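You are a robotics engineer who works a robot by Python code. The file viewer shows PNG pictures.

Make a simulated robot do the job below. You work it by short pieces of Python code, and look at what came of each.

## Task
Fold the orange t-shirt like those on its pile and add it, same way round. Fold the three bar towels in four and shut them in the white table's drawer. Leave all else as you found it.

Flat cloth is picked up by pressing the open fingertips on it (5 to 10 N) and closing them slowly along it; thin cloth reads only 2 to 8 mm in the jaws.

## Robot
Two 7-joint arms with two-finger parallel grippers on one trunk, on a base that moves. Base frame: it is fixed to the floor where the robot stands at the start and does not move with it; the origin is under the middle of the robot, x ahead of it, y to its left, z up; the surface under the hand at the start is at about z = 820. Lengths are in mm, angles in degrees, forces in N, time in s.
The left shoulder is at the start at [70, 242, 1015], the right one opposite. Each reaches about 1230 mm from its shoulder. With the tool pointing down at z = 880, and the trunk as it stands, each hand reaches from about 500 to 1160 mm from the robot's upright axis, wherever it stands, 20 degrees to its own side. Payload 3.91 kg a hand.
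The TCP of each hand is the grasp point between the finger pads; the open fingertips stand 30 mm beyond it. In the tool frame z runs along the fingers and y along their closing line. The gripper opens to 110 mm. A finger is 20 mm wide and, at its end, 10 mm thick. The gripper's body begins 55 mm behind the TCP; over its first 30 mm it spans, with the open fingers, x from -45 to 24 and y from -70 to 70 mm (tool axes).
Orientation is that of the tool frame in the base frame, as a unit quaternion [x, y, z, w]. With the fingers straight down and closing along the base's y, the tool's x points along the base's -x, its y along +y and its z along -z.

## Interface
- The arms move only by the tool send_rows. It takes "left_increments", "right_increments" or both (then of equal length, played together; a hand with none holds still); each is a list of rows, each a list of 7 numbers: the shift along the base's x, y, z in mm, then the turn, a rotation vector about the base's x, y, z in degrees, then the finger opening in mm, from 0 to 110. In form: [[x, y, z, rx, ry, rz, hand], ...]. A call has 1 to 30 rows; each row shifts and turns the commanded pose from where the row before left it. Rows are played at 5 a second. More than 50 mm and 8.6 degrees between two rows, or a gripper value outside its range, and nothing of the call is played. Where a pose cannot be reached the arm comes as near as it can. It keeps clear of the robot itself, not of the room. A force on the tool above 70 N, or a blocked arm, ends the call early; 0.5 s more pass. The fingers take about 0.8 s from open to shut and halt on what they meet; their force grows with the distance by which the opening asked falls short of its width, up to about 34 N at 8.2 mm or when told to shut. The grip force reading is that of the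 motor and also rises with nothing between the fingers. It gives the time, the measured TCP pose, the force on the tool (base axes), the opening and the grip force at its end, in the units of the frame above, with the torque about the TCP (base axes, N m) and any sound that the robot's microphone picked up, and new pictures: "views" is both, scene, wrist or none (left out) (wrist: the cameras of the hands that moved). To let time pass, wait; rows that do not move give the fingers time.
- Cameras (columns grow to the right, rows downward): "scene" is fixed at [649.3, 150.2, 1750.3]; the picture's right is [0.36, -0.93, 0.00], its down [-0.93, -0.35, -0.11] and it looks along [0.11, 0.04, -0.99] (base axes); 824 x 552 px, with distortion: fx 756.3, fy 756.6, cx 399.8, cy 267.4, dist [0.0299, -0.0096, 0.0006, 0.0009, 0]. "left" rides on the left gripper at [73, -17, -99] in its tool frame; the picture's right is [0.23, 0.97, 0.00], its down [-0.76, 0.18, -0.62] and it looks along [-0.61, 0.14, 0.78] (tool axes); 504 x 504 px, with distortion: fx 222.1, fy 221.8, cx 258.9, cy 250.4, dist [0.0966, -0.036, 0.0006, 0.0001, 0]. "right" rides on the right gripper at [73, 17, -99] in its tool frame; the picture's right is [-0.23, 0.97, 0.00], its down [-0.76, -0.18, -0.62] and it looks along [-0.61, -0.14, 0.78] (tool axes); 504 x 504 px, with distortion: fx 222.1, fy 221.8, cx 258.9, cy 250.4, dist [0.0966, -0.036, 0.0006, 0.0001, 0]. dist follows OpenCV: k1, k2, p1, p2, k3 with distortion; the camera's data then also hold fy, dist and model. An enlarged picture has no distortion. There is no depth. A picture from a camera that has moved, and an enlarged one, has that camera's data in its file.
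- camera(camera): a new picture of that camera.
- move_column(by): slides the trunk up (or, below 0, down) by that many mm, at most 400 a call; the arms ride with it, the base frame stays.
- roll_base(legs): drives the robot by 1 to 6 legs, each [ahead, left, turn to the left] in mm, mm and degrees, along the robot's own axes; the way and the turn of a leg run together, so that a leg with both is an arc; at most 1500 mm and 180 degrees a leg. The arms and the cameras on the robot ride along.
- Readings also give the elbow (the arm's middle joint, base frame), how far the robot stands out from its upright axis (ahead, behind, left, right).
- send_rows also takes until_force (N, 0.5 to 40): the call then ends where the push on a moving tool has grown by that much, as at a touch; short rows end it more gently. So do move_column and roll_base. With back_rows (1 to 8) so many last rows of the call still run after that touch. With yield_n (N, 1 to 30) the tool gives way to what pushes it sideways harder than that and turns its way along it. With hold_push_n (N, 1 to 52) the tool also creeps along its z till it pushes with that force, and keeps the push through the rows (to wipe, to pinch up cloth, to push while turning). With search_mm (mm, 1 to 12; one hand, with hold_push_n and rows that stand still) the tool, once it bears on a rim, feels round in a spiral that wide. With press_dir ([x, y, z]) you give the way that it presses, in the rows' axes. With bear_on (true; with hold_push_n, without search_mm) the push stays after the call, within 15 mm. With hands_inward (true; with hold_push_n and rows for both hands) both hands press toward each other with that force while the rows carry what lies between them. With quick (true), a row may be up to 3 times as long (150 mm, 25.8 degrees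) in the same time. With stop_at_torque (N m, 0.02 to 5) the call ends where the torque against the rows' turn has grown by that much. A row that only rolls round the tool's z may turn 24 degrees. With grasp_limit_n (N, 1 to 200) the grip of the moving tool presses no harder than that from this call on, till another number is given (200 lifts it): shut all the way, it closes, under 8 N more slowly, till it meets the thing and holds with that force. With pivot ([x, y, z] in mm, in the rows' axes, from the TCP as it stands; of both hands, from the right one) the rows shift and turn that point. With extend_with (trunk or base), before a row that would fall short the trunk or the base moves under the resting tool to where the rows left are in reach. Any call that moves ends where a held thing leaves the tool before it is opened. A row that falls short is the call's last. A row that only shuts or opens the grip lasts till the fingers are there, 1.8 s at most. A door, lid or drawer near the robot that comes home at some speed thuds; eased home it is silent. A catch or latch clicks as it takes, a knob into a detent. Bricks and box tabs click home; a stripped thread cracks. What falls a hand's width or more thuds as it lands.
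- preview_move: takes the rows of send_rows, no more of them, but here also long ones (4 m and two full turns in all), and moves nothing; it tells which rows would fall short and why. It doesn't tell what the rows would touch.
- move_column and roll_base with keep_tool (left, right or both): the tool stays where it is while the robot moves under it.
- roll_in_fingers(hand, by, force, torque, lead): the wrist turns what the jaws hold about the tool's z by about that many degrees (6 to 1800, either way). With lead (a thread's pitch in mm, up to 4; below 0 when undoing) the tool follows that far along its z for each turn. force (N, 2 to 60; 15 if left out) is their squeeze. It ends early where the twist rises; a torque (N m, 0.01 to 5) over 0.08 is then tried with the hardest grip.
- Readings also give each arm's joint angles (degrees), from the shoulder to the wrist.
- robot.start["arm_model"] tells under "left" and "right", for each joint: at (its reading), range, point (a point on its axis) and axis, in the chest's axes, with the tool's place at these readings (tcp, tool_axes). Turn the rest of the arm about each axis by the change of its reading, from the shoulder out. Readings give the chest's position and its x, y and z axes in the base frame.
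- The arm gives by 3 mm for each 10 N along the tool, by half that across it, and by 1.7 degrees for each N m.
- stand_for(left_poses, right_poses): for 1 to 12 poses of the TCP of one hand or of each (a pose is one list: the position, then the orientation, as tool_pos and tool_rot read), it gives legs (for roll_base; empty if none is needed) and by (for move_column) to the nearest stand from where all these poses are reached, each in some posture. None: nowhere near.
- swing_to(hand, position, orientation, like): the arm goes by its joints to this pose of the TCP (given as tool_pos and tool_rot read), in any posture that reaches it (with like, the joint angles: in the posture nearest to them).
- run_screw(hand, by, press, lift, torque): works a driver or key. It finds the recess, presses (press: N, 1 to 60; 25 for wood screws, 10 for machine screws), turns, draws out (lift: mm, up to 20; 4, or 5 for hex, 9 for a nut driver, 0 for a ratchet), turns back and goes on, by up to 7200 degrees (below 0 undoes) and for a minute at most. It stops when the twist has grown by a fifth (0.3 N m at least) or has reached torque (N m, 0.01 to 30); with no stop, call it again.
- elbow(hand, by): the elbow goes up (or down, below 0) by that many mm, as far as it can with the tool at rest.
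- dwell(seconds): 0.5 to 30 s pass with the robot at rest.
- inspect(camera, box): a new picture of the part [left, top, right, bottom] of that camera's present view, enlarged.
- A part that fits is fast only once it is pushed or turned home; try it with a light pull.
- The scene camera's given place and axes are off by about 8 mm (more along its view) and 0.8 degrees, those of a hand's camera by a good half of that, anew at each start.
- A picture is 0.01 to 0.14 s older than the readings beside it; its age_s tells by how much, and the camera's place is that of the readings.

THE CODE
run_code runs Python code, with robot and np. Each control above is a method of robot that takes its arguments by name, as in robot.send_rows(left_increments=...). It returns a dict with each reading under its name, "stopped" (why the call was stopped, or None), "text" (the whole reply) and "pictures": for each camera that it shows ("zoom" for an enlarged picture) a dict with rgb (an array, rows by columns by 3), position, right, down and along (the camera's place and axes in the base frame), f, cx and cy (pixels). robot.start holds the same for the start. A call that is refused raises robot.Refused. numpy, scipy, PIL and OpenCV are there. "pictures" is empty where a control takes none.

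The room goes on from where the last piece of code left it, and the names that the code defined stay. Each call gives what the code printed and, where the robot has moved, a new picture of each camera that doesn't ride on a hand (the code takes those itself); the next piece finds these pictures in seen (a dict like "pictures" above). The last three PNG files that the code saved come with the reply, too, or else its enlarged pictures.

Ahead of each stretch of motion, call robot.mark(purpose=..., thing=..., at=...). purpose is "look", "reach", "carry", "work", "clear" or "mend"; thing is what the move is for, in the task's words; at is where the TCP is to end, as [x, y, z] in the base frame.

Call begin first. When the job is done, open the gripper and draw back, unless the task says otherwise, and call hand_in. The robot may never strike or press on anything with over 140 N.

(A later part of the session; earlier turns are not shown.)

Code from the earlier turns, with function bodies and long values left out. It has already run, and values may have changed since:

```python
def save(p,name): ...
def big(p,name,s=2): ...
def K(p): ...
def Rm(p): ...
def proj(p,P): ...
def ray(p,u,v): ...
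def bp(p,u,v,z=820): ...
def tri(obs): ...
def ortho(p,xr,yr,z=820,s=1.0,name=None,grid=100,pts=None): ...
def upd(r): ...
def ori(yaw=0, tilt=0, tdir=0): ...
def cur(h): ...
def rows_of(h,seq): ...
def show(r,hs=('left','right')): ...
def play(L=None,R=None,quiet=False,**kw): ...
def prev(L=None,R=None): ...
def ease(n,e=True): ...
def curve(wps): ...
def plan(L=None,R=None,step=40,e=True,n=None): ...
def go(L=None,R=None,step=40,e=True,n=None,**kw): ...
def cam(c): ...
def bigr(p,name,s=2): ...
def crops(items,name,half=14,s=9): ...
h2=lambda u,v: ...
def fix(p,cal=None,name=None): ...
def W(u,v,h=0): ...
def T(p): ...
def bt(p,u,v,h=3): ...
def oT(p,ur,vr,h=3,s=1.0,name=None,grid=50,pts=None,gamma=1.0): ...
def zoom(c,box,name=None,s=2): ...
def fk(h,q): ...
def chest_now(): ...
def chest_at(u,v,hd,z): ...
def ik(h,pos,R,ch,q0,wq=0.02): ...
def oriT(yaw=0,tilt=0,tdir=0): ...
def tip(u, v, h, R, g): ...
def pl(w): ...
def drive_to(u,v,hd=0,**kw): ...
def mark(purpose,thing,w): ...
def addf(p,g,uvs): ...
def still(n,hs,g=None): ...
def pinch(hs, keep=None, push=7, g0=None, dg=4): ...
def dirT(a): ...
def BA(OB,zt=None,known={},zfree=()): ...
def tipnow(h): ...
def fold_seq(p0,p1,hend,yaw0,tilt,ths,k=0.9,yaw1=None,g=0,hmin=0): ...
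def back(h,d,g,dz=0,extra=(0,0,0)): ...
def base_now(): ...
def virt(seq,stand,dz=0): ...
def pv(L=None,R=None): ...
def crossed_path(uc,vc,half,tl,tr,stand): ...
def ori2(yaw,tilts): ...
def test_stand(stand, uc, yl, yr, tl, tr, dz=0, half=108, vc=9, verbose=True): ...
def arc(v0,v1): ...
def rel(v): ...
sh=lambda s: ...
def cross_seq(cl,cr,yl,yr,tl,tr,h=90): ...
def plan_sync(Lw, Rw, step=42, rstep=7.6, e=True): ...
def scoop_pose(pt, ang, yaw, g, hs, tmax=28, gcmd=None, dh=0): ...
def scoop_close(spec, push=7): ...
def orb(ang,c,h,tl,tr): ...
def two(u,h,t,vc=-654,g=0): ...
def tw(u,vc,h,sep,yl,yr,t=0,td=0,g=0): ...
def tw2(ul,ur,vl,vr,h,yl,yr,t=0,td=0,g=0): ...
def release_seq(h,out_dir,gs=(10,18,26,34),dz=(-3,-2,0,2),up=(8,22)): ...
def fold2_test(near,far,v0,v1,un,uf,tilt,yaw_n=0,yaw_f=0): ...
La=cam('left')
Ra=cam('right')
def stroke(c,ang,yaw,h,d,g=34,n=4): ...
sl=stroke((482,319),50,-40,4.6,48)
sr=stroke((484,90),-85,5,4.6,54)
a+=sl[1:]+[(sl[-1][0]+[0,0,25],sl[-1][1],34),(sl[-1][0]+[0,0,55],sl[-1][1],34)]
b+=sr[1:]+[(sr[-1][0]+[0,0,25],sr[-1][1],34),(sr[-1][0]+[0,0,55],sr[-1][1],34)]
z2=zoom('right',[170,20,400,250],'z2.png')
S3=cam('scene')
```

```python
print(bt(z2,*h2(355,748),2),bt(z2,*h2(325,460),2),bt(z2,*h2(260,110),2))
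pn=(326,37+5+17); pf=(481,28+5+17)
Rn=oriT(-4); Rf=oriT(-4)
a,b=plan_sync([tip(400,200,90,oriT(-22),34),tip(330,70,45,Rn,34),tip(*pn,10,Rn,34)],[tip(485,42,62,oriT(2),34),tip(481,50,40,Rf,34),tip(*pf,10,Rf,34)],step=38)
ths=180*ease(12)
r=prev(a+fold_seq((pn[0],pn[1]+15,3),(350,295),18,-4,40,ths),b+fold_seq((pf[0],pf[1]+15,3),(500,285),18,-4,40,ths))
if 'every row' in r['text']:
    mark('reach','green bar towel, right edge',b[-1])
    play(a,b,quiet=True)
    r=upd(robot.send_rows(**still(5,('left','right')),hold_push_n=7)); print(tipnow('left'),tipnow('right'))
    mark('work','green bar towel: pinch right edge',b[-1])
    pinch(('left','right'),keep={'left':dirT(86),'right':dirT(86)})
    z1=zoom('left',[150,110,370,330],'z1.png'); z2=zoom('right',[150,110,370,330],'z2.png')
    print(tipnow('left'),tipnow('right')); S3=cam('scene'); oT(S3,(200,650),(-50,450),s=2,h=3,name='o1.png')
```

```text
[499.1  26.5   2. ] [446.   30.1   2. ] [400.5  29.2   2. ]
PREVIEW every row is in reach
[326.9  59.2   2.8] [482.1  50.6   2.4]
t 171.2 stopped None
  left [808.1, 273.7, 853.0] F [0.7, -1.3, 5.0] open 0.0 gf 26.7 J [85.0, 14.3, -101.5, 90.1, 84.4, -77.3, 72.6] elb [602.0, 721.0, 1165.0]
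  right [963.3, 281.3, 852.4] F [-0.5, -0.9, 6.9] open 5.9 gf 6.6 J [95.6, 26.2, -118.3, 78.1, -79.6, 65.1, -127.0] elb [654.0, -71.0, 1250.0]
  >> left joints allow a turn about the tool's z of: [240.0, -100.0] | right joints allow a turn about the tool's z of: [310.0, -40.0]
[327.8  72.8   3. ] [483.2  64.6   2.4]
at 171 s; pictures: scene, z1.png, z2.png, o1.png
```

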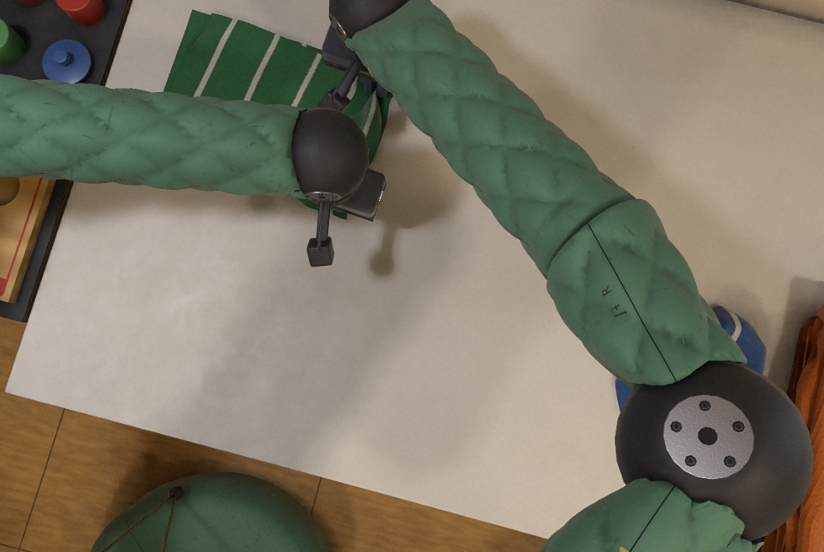

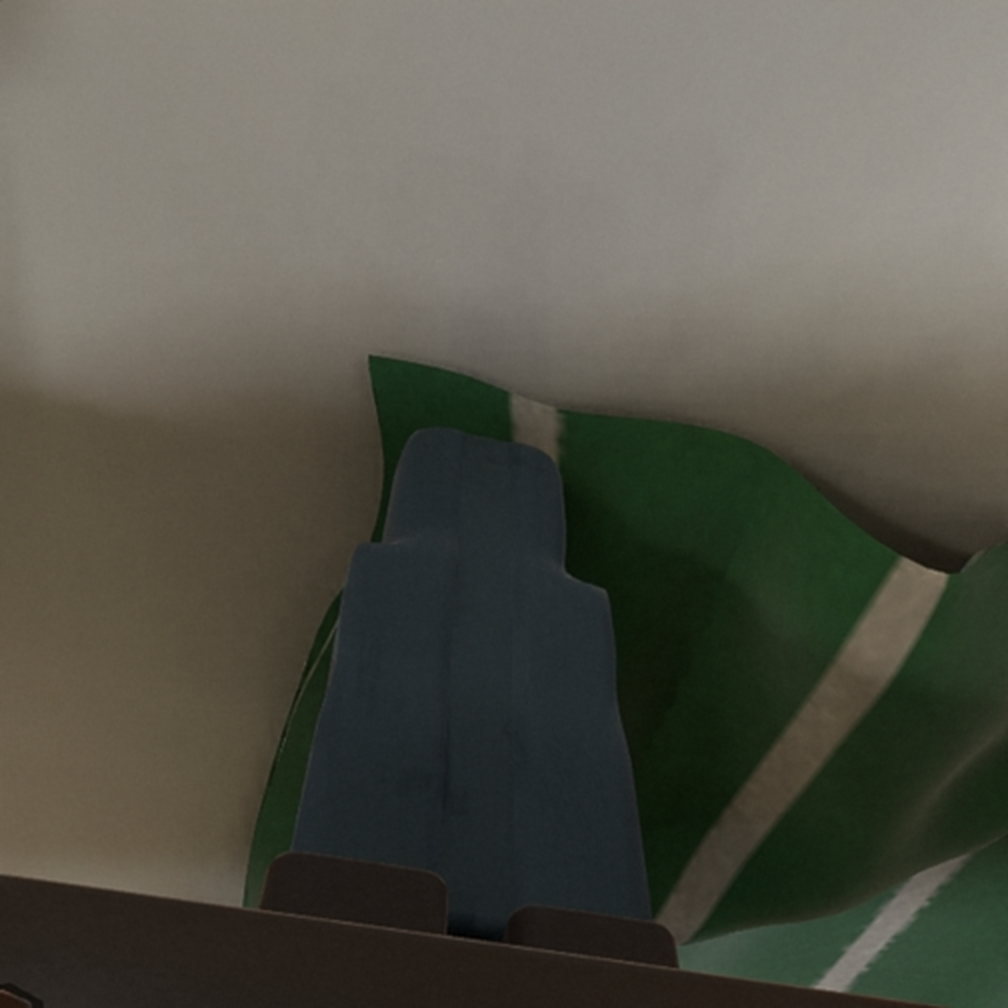

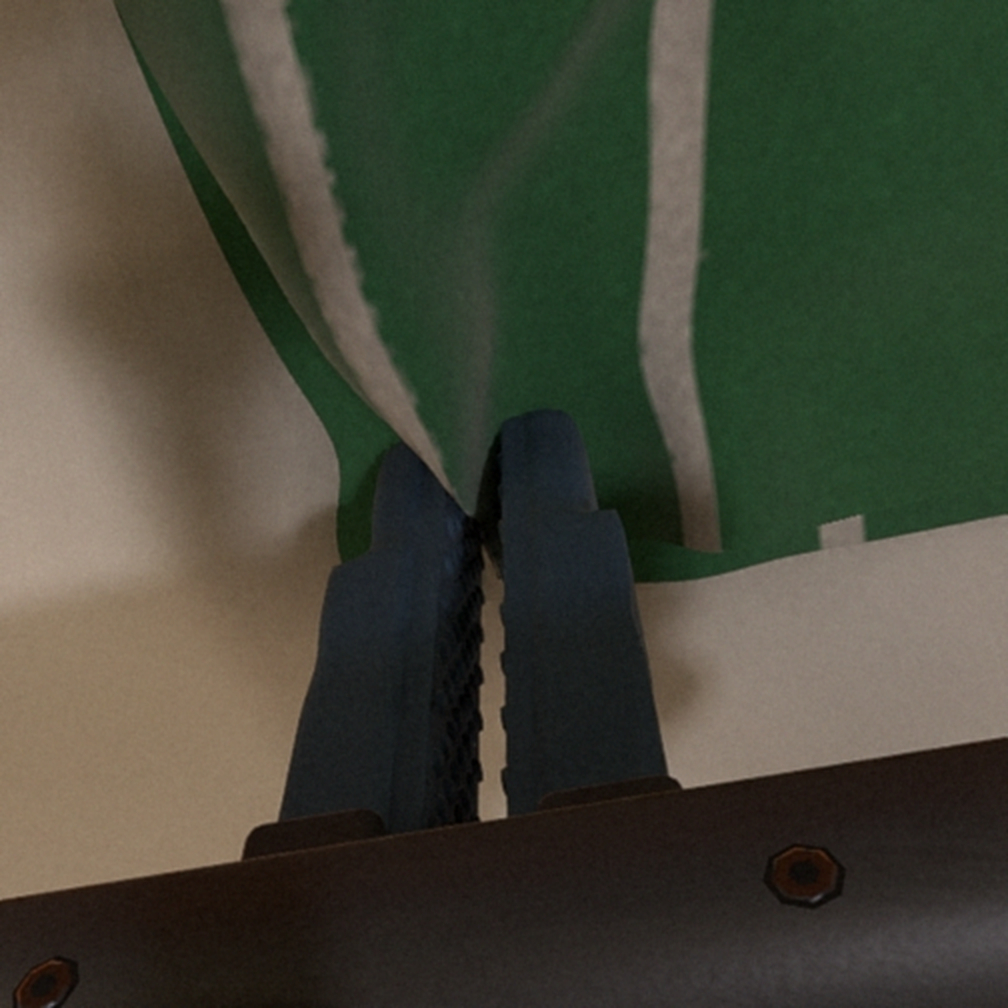

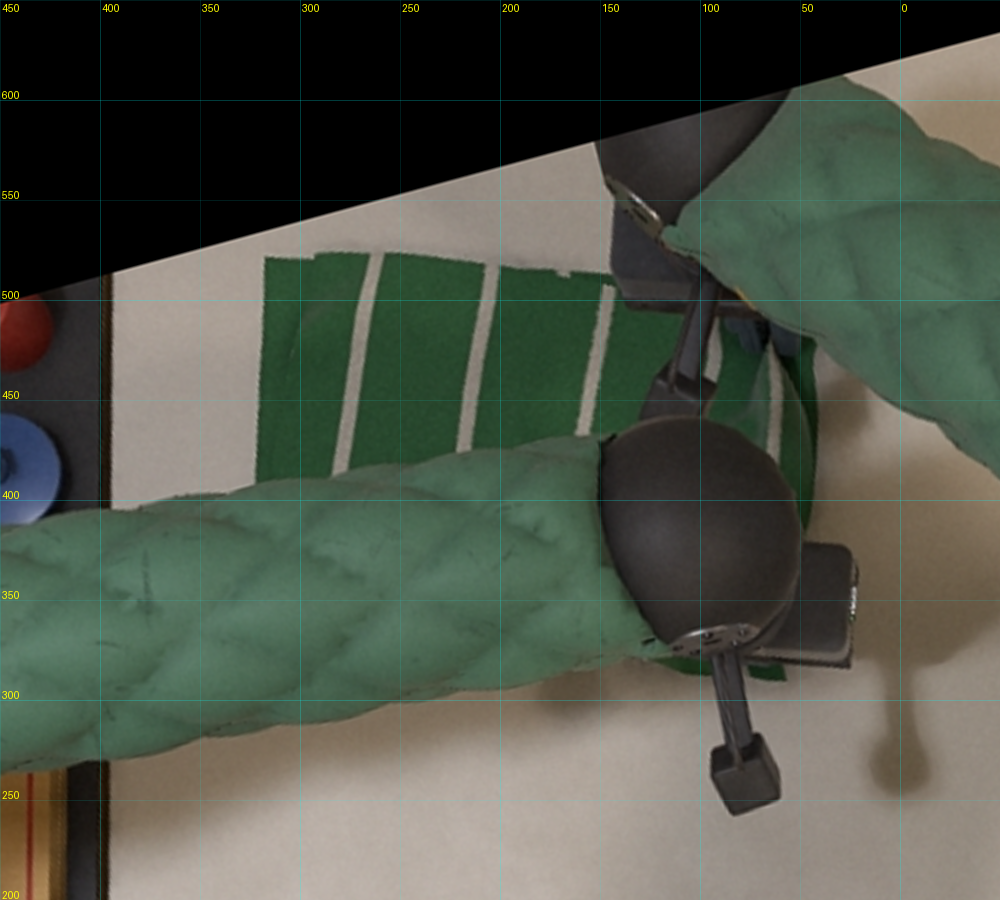

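```python
mark('mend','green bar towel: missed pinch',tip(330,60,14,Rn,44))
p,R,_=cur('left'); d=dirT(86)
play(L=[(p-d*g/2+[0,0,-1.5],R,g) for g in(12,20,28,34)]+[(p-d*17+[0,0,12],R,34),(p-d*12+[0,0,14],R,44)])
z1=zoom('left',[130,90,390,350],'z1.png')
```

```text
t 172.9 stopped None
  left [808.1, 262.2, 864.2] F [0.1, -0.4, 0.0] open 44.1 gf 0.1 J [85.2, 13.5, -100.6, 89.9, 84.6, -78.2, 73.2] elb [605.0, 713.0, 1167.0]
  >> left joints allow a turn about the tool's z of: [240.0, -100.0]
at 173 s; pictures: scene, z1.png
```

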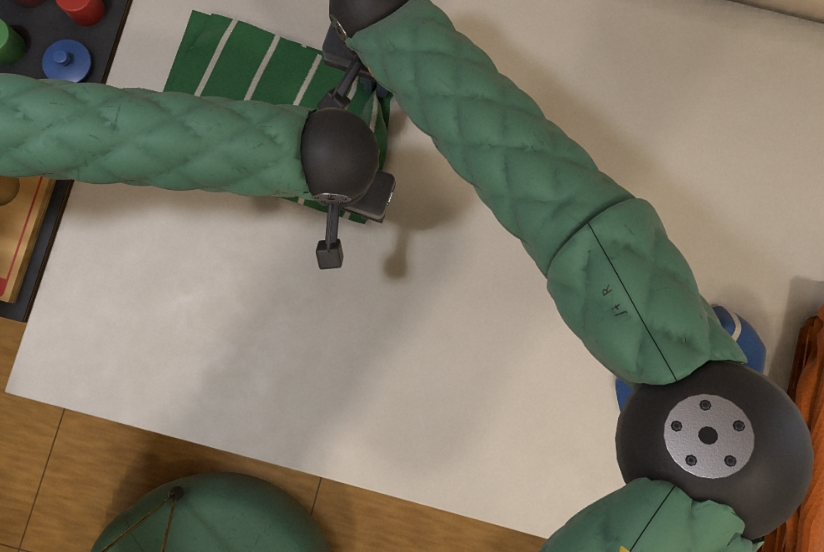

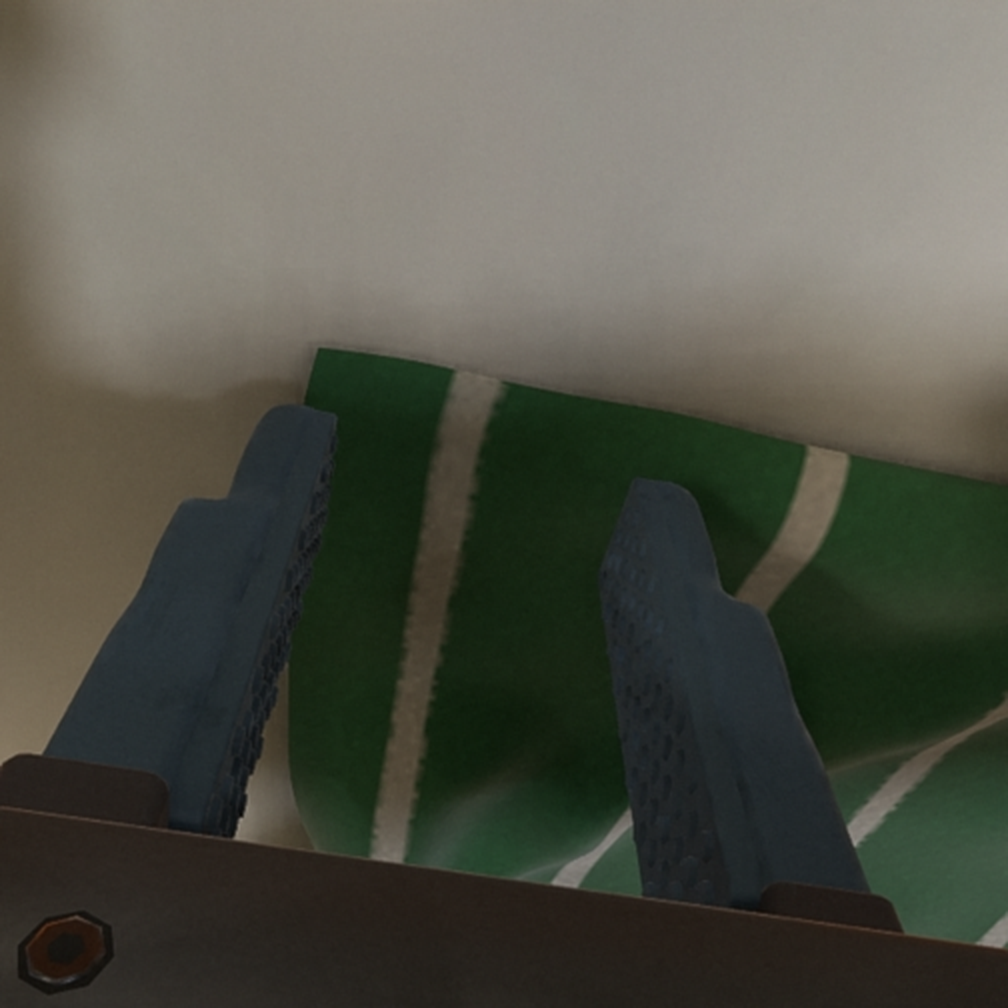

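```python
c=bt(z1,*h2(318,348),5); e=bt(z1,*h2(289,650),3); print(c,e, cur('left')[1].apply([0,0,1]).round(4).tolist())
pn=(c[0]+22,(c[1]+e[1])/2+7+21)
mark('mend','green bar towel: pinch anew',tip(*pn,3,Rn,42))
play(L=[tip(*pn,8,Rn,42)],quiet=True)
r=upd(robot.send_rows(**still(5,('left',)),hold_push_n=10)); show(r,['left']); print(tipnow('left'),r['left_torque'])
pinch(('left',),keep={'left':dirT(86)},push=10)
z1=zoom('left',[150,110,370,330],'z1.png'); print(tipnow('left'),tipnow('right'))
```

```text
[310.1  35.1   5. ] [373.1  30.6   3. ] [0.0, 0.0, -1.0]
t 174.8 stopped None
  left [813.6, 262.8, 852.6] F [0.1, 1.5, 11.3] open 41.0 gf 0.1 J [84.2, 13.2, -100.6, 88.5, 84.1, -77.6, 72.3] elb [604.0, 710.0, 1158.0]
  >> left joints allow a turn about the tool's z of: [240.0, -100.0]
[332.2  61.1   2.6] [-0.07, 0.03, 0.0]
t 177.3 stopped None
  left [812.6, 280.7, 852.9] F [0.7, -2.9, 8.6] open 4.7 gf 3.7 J [84.2, 15.1, -100.5, 90.0, 83.5, -77.5, 72.0] elb [600.0, 727.0, 1159.0]
  >> left joints allow a turn about the tool's z of: [240.0, -100.0]
[333.2  79.    2.9] [483.4  64.7   2.4]
at 177 s; pictures: scene, z1.png
```

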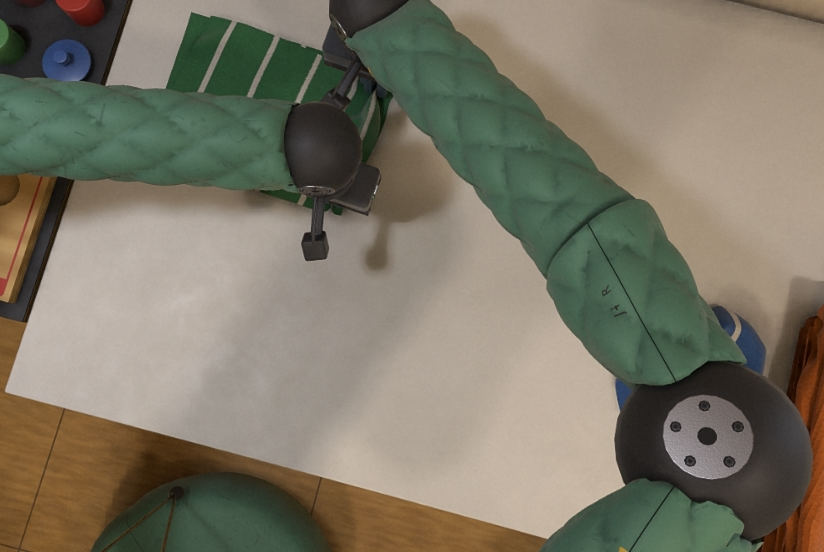

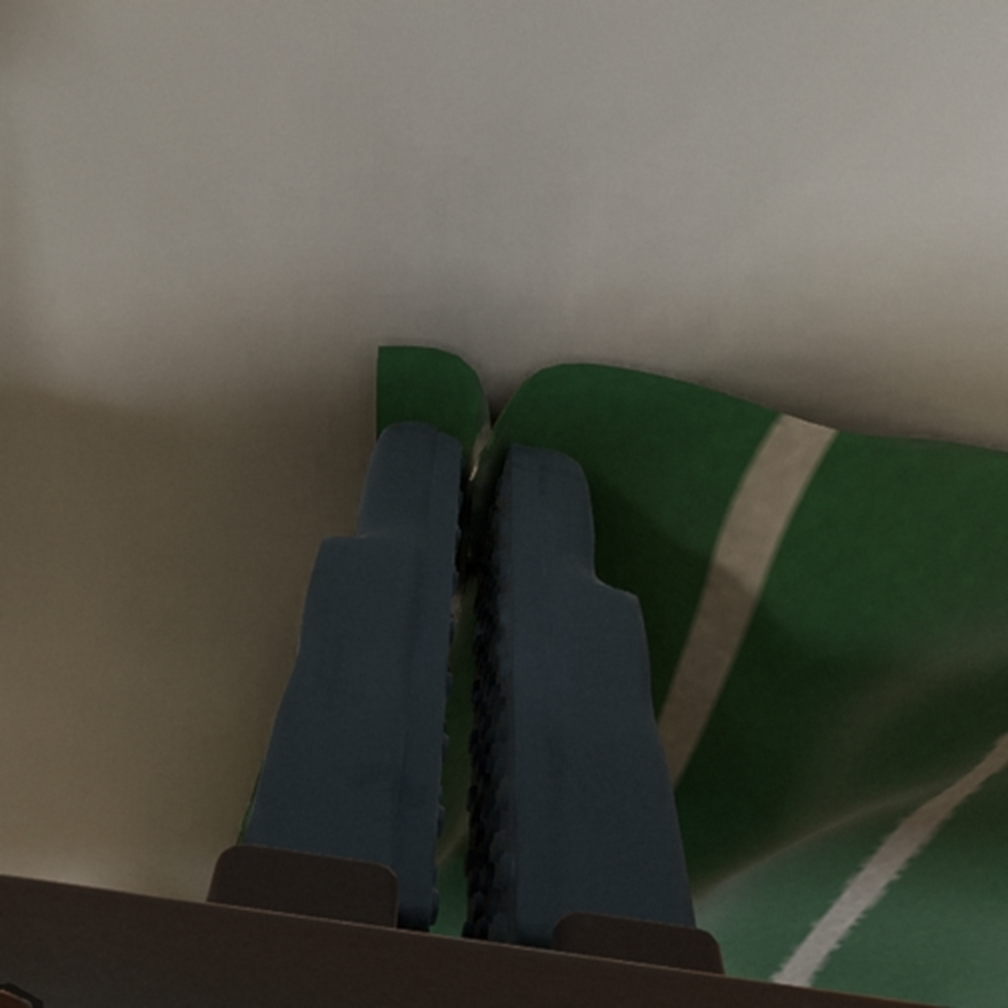

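```python
ths=180*ease(14)
sl=fold_seq(tipnow('left'),(357,284),20,-4,45,ths,k=0.92); sr=fold_seq(tipnow('right'),(504,279),20,-4,45,ths,k=0.92)
r=prev(sl,sr)
if 'every row' in r['text']:
    mark('work','green bar towel: second fold',sr[-1])
    play(sl,sr)
    S3=cam('scene'); oT(S3,(200,650),(-50,450),s=2,h=3,name='o1.png'); La=cam('left');Ra=cam('right'); big(La,'L.png'); big(Ra,'R.png')
```

```text
PREVIEW every row is in reach
t 181.3 stopped None
  left [816.2, 508.4, 857.4] F [0.1, 0.0, -0.1] open 2.3 gf 33.9 J [66.7, 44.4, -80.6, 95.2, 110.0, -56.5, 32.9] elb [427.0, 957.0, 1062.0]
  right [962.0, 520.4, 858.2] F [0.0, -0.2, -0.4] open 2.3 gf 34.7 J [86.8, -14.8, -125.1, 34.5, -90.2, 104.7, -128.9] elb [629.0, 305.0, 1169.0]
  >> left joints allow a turn about the tool's z of: [200.0, -170.0] | right joints allow a turn about the tool's z of: [300.0, -40.0]
at 181 s; pictures: scene, o1.png, L.png, R.png
```

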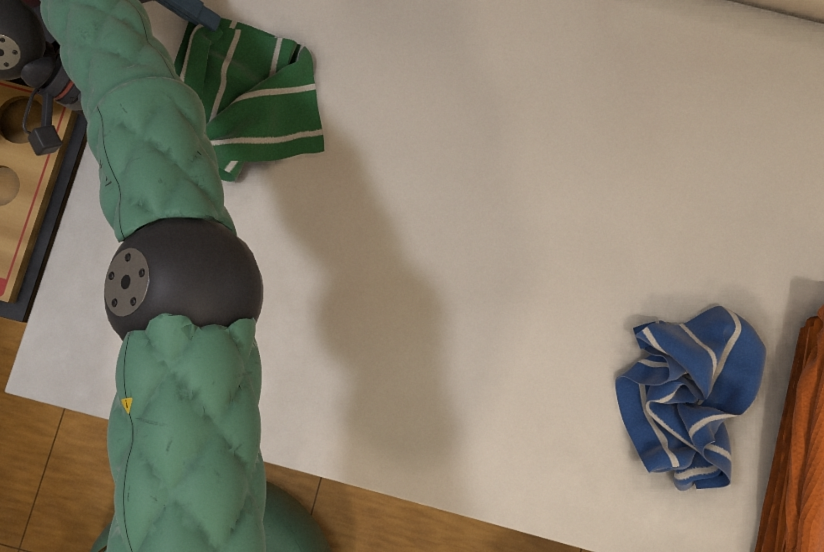

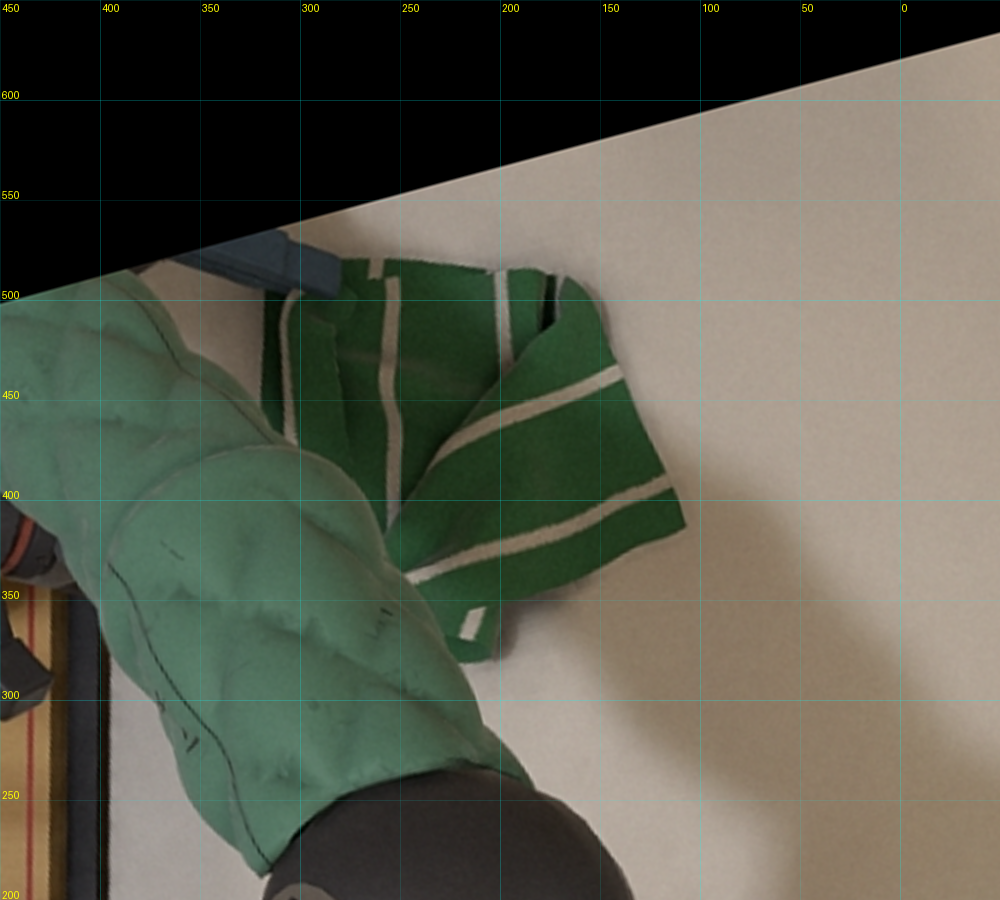

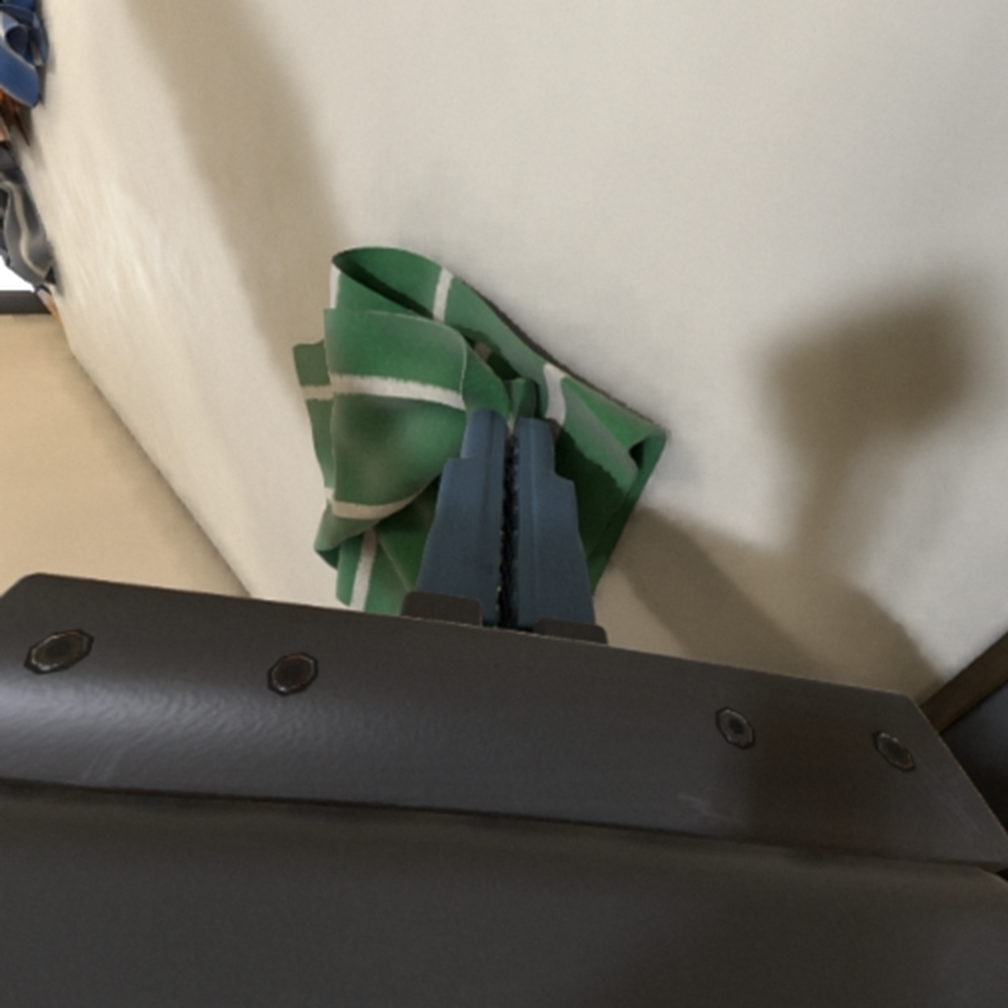

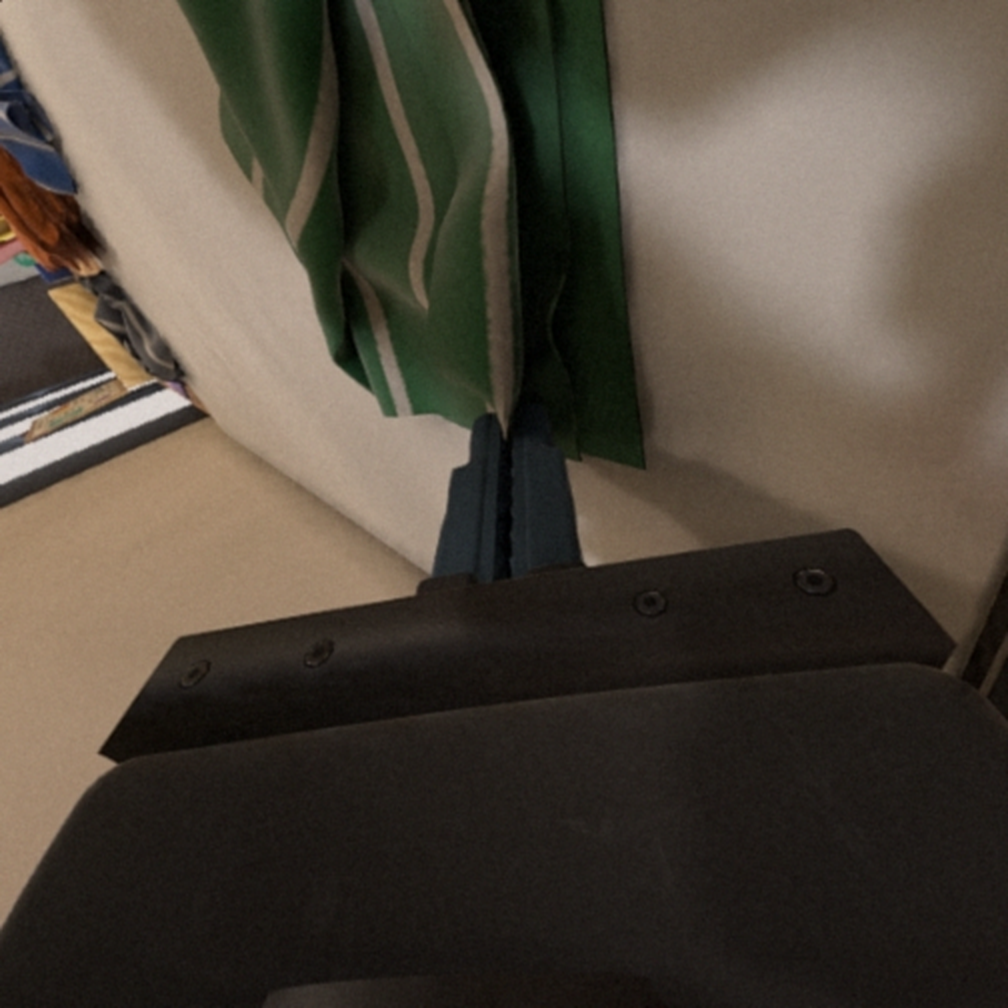

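```python
mark('clear','green bar towel',back('right',50,30)[0])
play([back('left',0,16),back('left',2,28,3),back('left',15,30,6),back('left',40,30,16)],[back('right',0,16),back('right',2,28,3),back('right',15,30,6),back('right',40,30,16)],quiet=True)
wl=[tip(300,330,110,oriT(-20,25,-90),36),tip(210,330,170,oriT(-30),36)]; wr=[tip(470,250,110,oriT(-15,25,-90),36),tip(395,115,110,oriT(-35),36)]
a,b=plan_sync(wl,wr)
r=prev(a,b)
if 'every row' in r['text']:
    mark('mend','green bar towel: lower ply slipped',b[-1])
    play(a,b)
    S3=cam('scene'); oT(S3,(200,650),(-50,450),s=2,h=3,name='o1.png'); La=cam('left');Ra=cam('right'); big(La,'L.png'); big(Ra,'R.png')
```

```text
PREVIEW every row is in reach
t 191.3 stopped None
  left [665.4, 517.0, 1019.5] F [0.4, -0.4, 0.2] open 34.7 gf 0.1 J [90.0, 46.1, -90.2, 122.1, 89.3, -89.6, 45.8] elb [446.0, 971.0, 1218.0]
  right [870.3, 320.3, 959.5] F [-0.1, 0.2, -0.6] open 34.3 gf 0.0 J [98.9, 31.3, -108.8, 94.7, -84.3, 74.7, -83.1] elb [636.0, -115.0, 1280.0]
  >> left joints allow a turn about the tool's z of: [210.0, -120.0] | right joints allow a turn about the tool's z of: [270.0, -80.0]
at 191 s; pictures: scene, o1.png, L.png, R.png
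```

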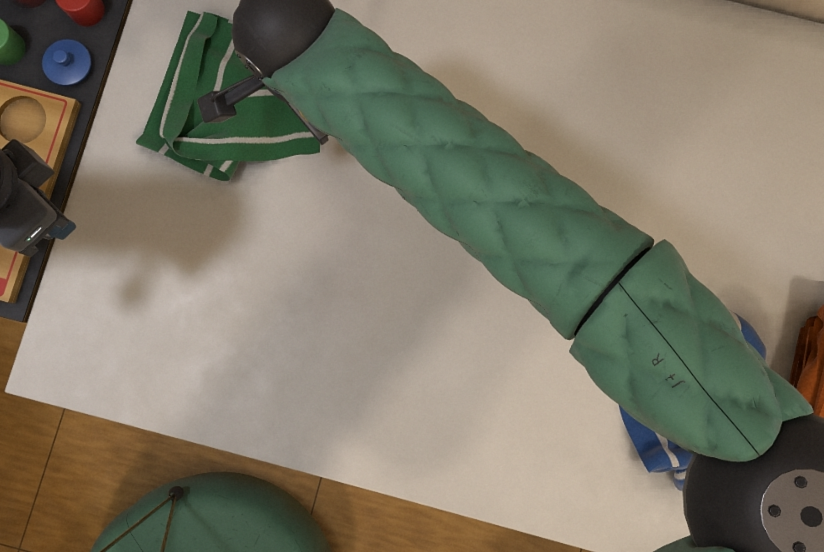

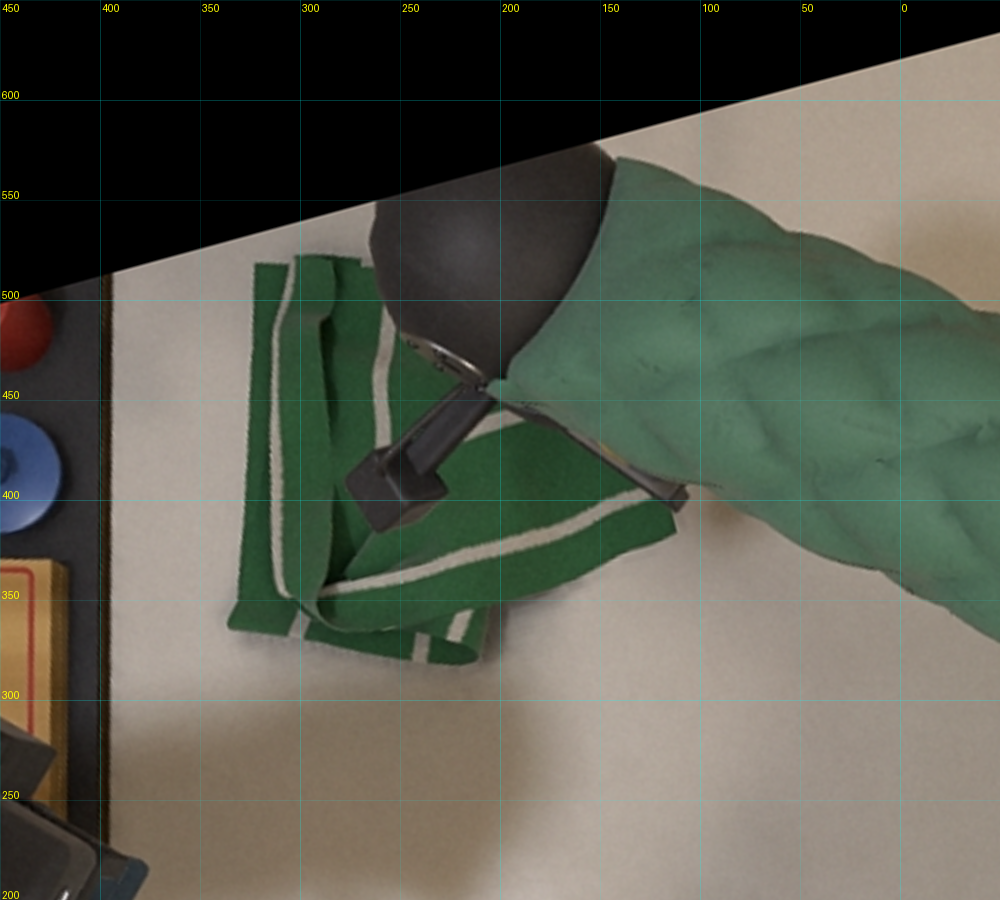

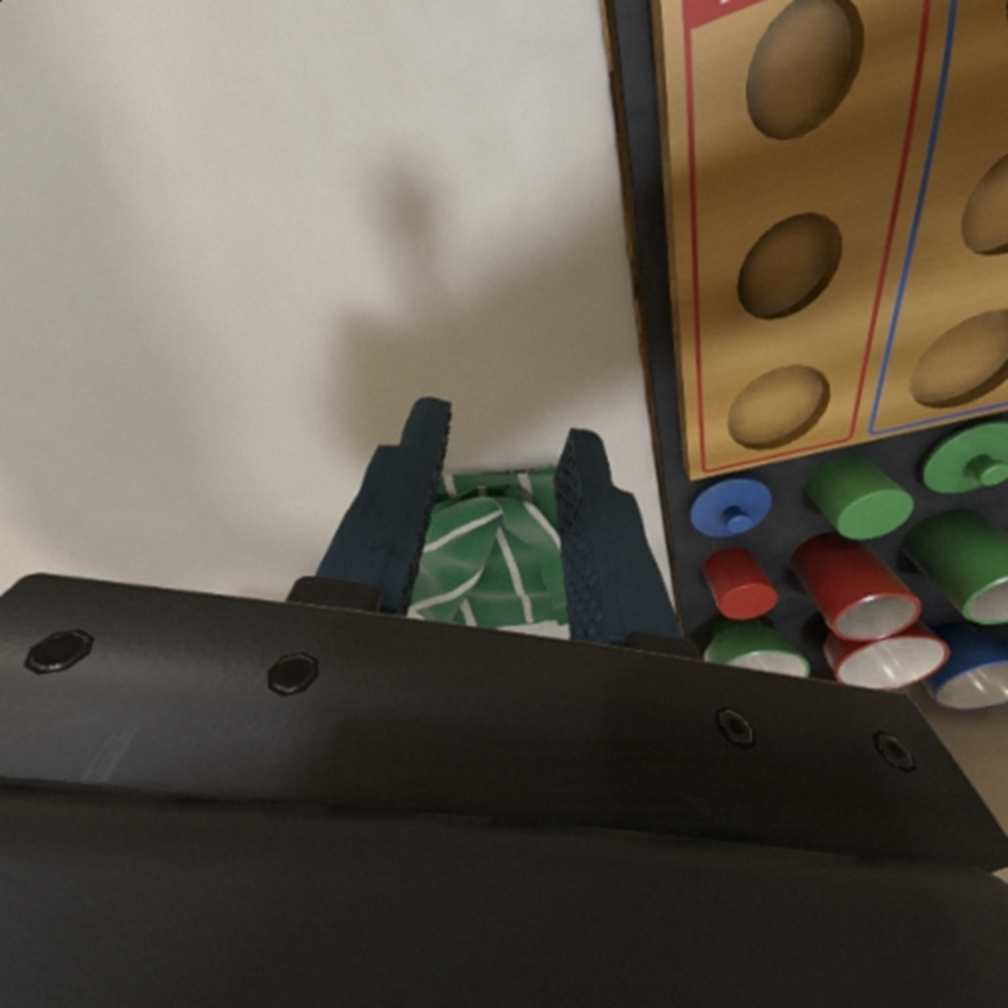

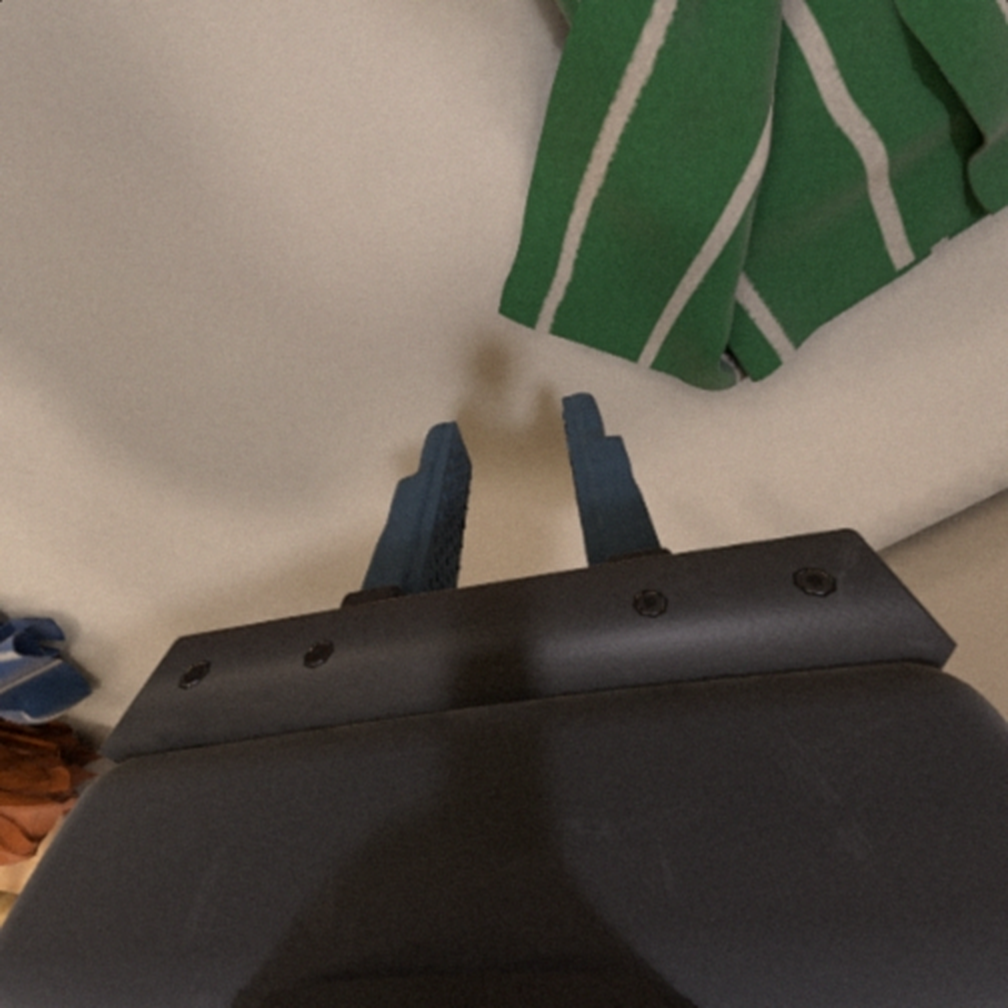

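```python
print(bt(Ra,*h2(499,312),2),bt(Ra,*h2(640,363),2),bt(Ra,*h2(540,130),2))
z3=zoom('scene',[140,0,260,80],'z3.png',1.4); oT(z3,(430,540),(230,360),s=6,h=2,name='o1.png',grid=10)
```

```text
[385.9 111.2   2. ] [461.8 142.    2. ] [354.2 174.7   2. ]
at 191 s; pictures: z3.png, o1.png
```

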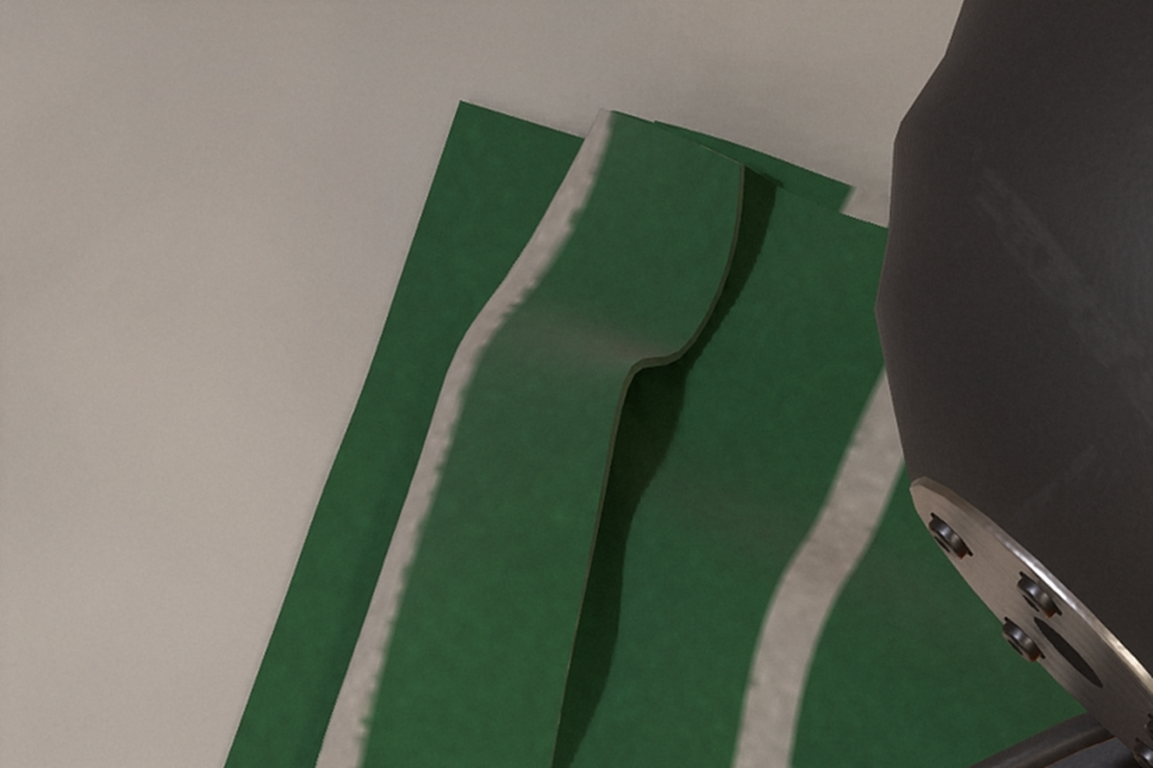

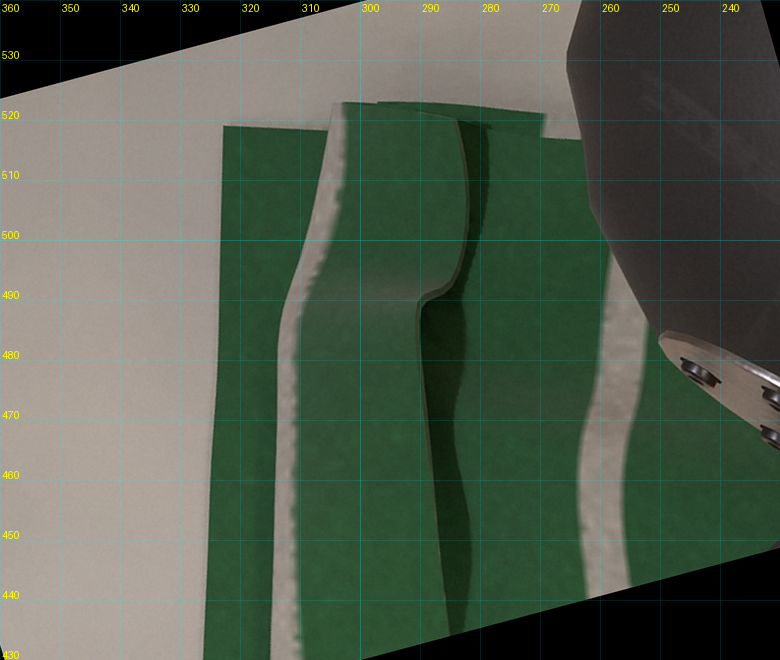

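```python
Rl=oriT(-90); Rr=oriT(-21)
wl=[tip(420,325,120,oriT(-75),36),tip(488,322,50,Rl,36),tip(488,322,8,Rl,36)]; wr=[tip(396,125,85,oriT(-27),36),tip(398,142,45,Rr,36),tip(398,142,8,Rr,36)]
a,b=plan_sync(wl,wr,step=38)
r=prev(a,b)
if 'every row' in r['text']:
    mark('mend','green bar towel: two corners, to spread it anew',b[-1])
    play(a,b,quiet=True)
    r=upd(robot.send_rows(**still(5,('left','right')),hold_push_n=8)); print(tipnow('left'),tipnow('right'))
    pinch(('left','right'),keep={'left':dirT(180),'right':dirT(69)},push=8)
    z1=zoom('left',[150,110,370,330],'z1.png'); z2=zoom('right',[150,110,370,330],'z2.png')
    print(tipnow('left'),tipnow('right'))
```

```text
PREVIEW every row is in reach
[487.7 321.5   2.9] [398.  142.1   1.4]
t 197.5 stopped None
  left [927.1, 535.2, 853.0] F [2.6, 0.1, 7.8] open 2.0 gf 3.7 J [81.2, 29.6, -94.1, 79.2, 83.6, -80.1, -40.0] elb [540.0, 851.0, 1141.0]
  right [874.6, 364.1, 851.4] F [-1.3, -1.9, 8.4] open 2.7 gf 3.8 J [91.3, 25.2, -110.2, 88.4, -88.8, 70.6, -96.2] elb [658.0, -60.0, 1217.0]
  >> left joints allow a turn about the tool's z of: [130.0, -210.0] | right joints allow a turn about the tool's z of: [270.0, -70.0]
[472.7 320.7   3. ] [403.1 155.6   1.4]
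at 198 s; pictures: scene, z1.png, z2.png
```

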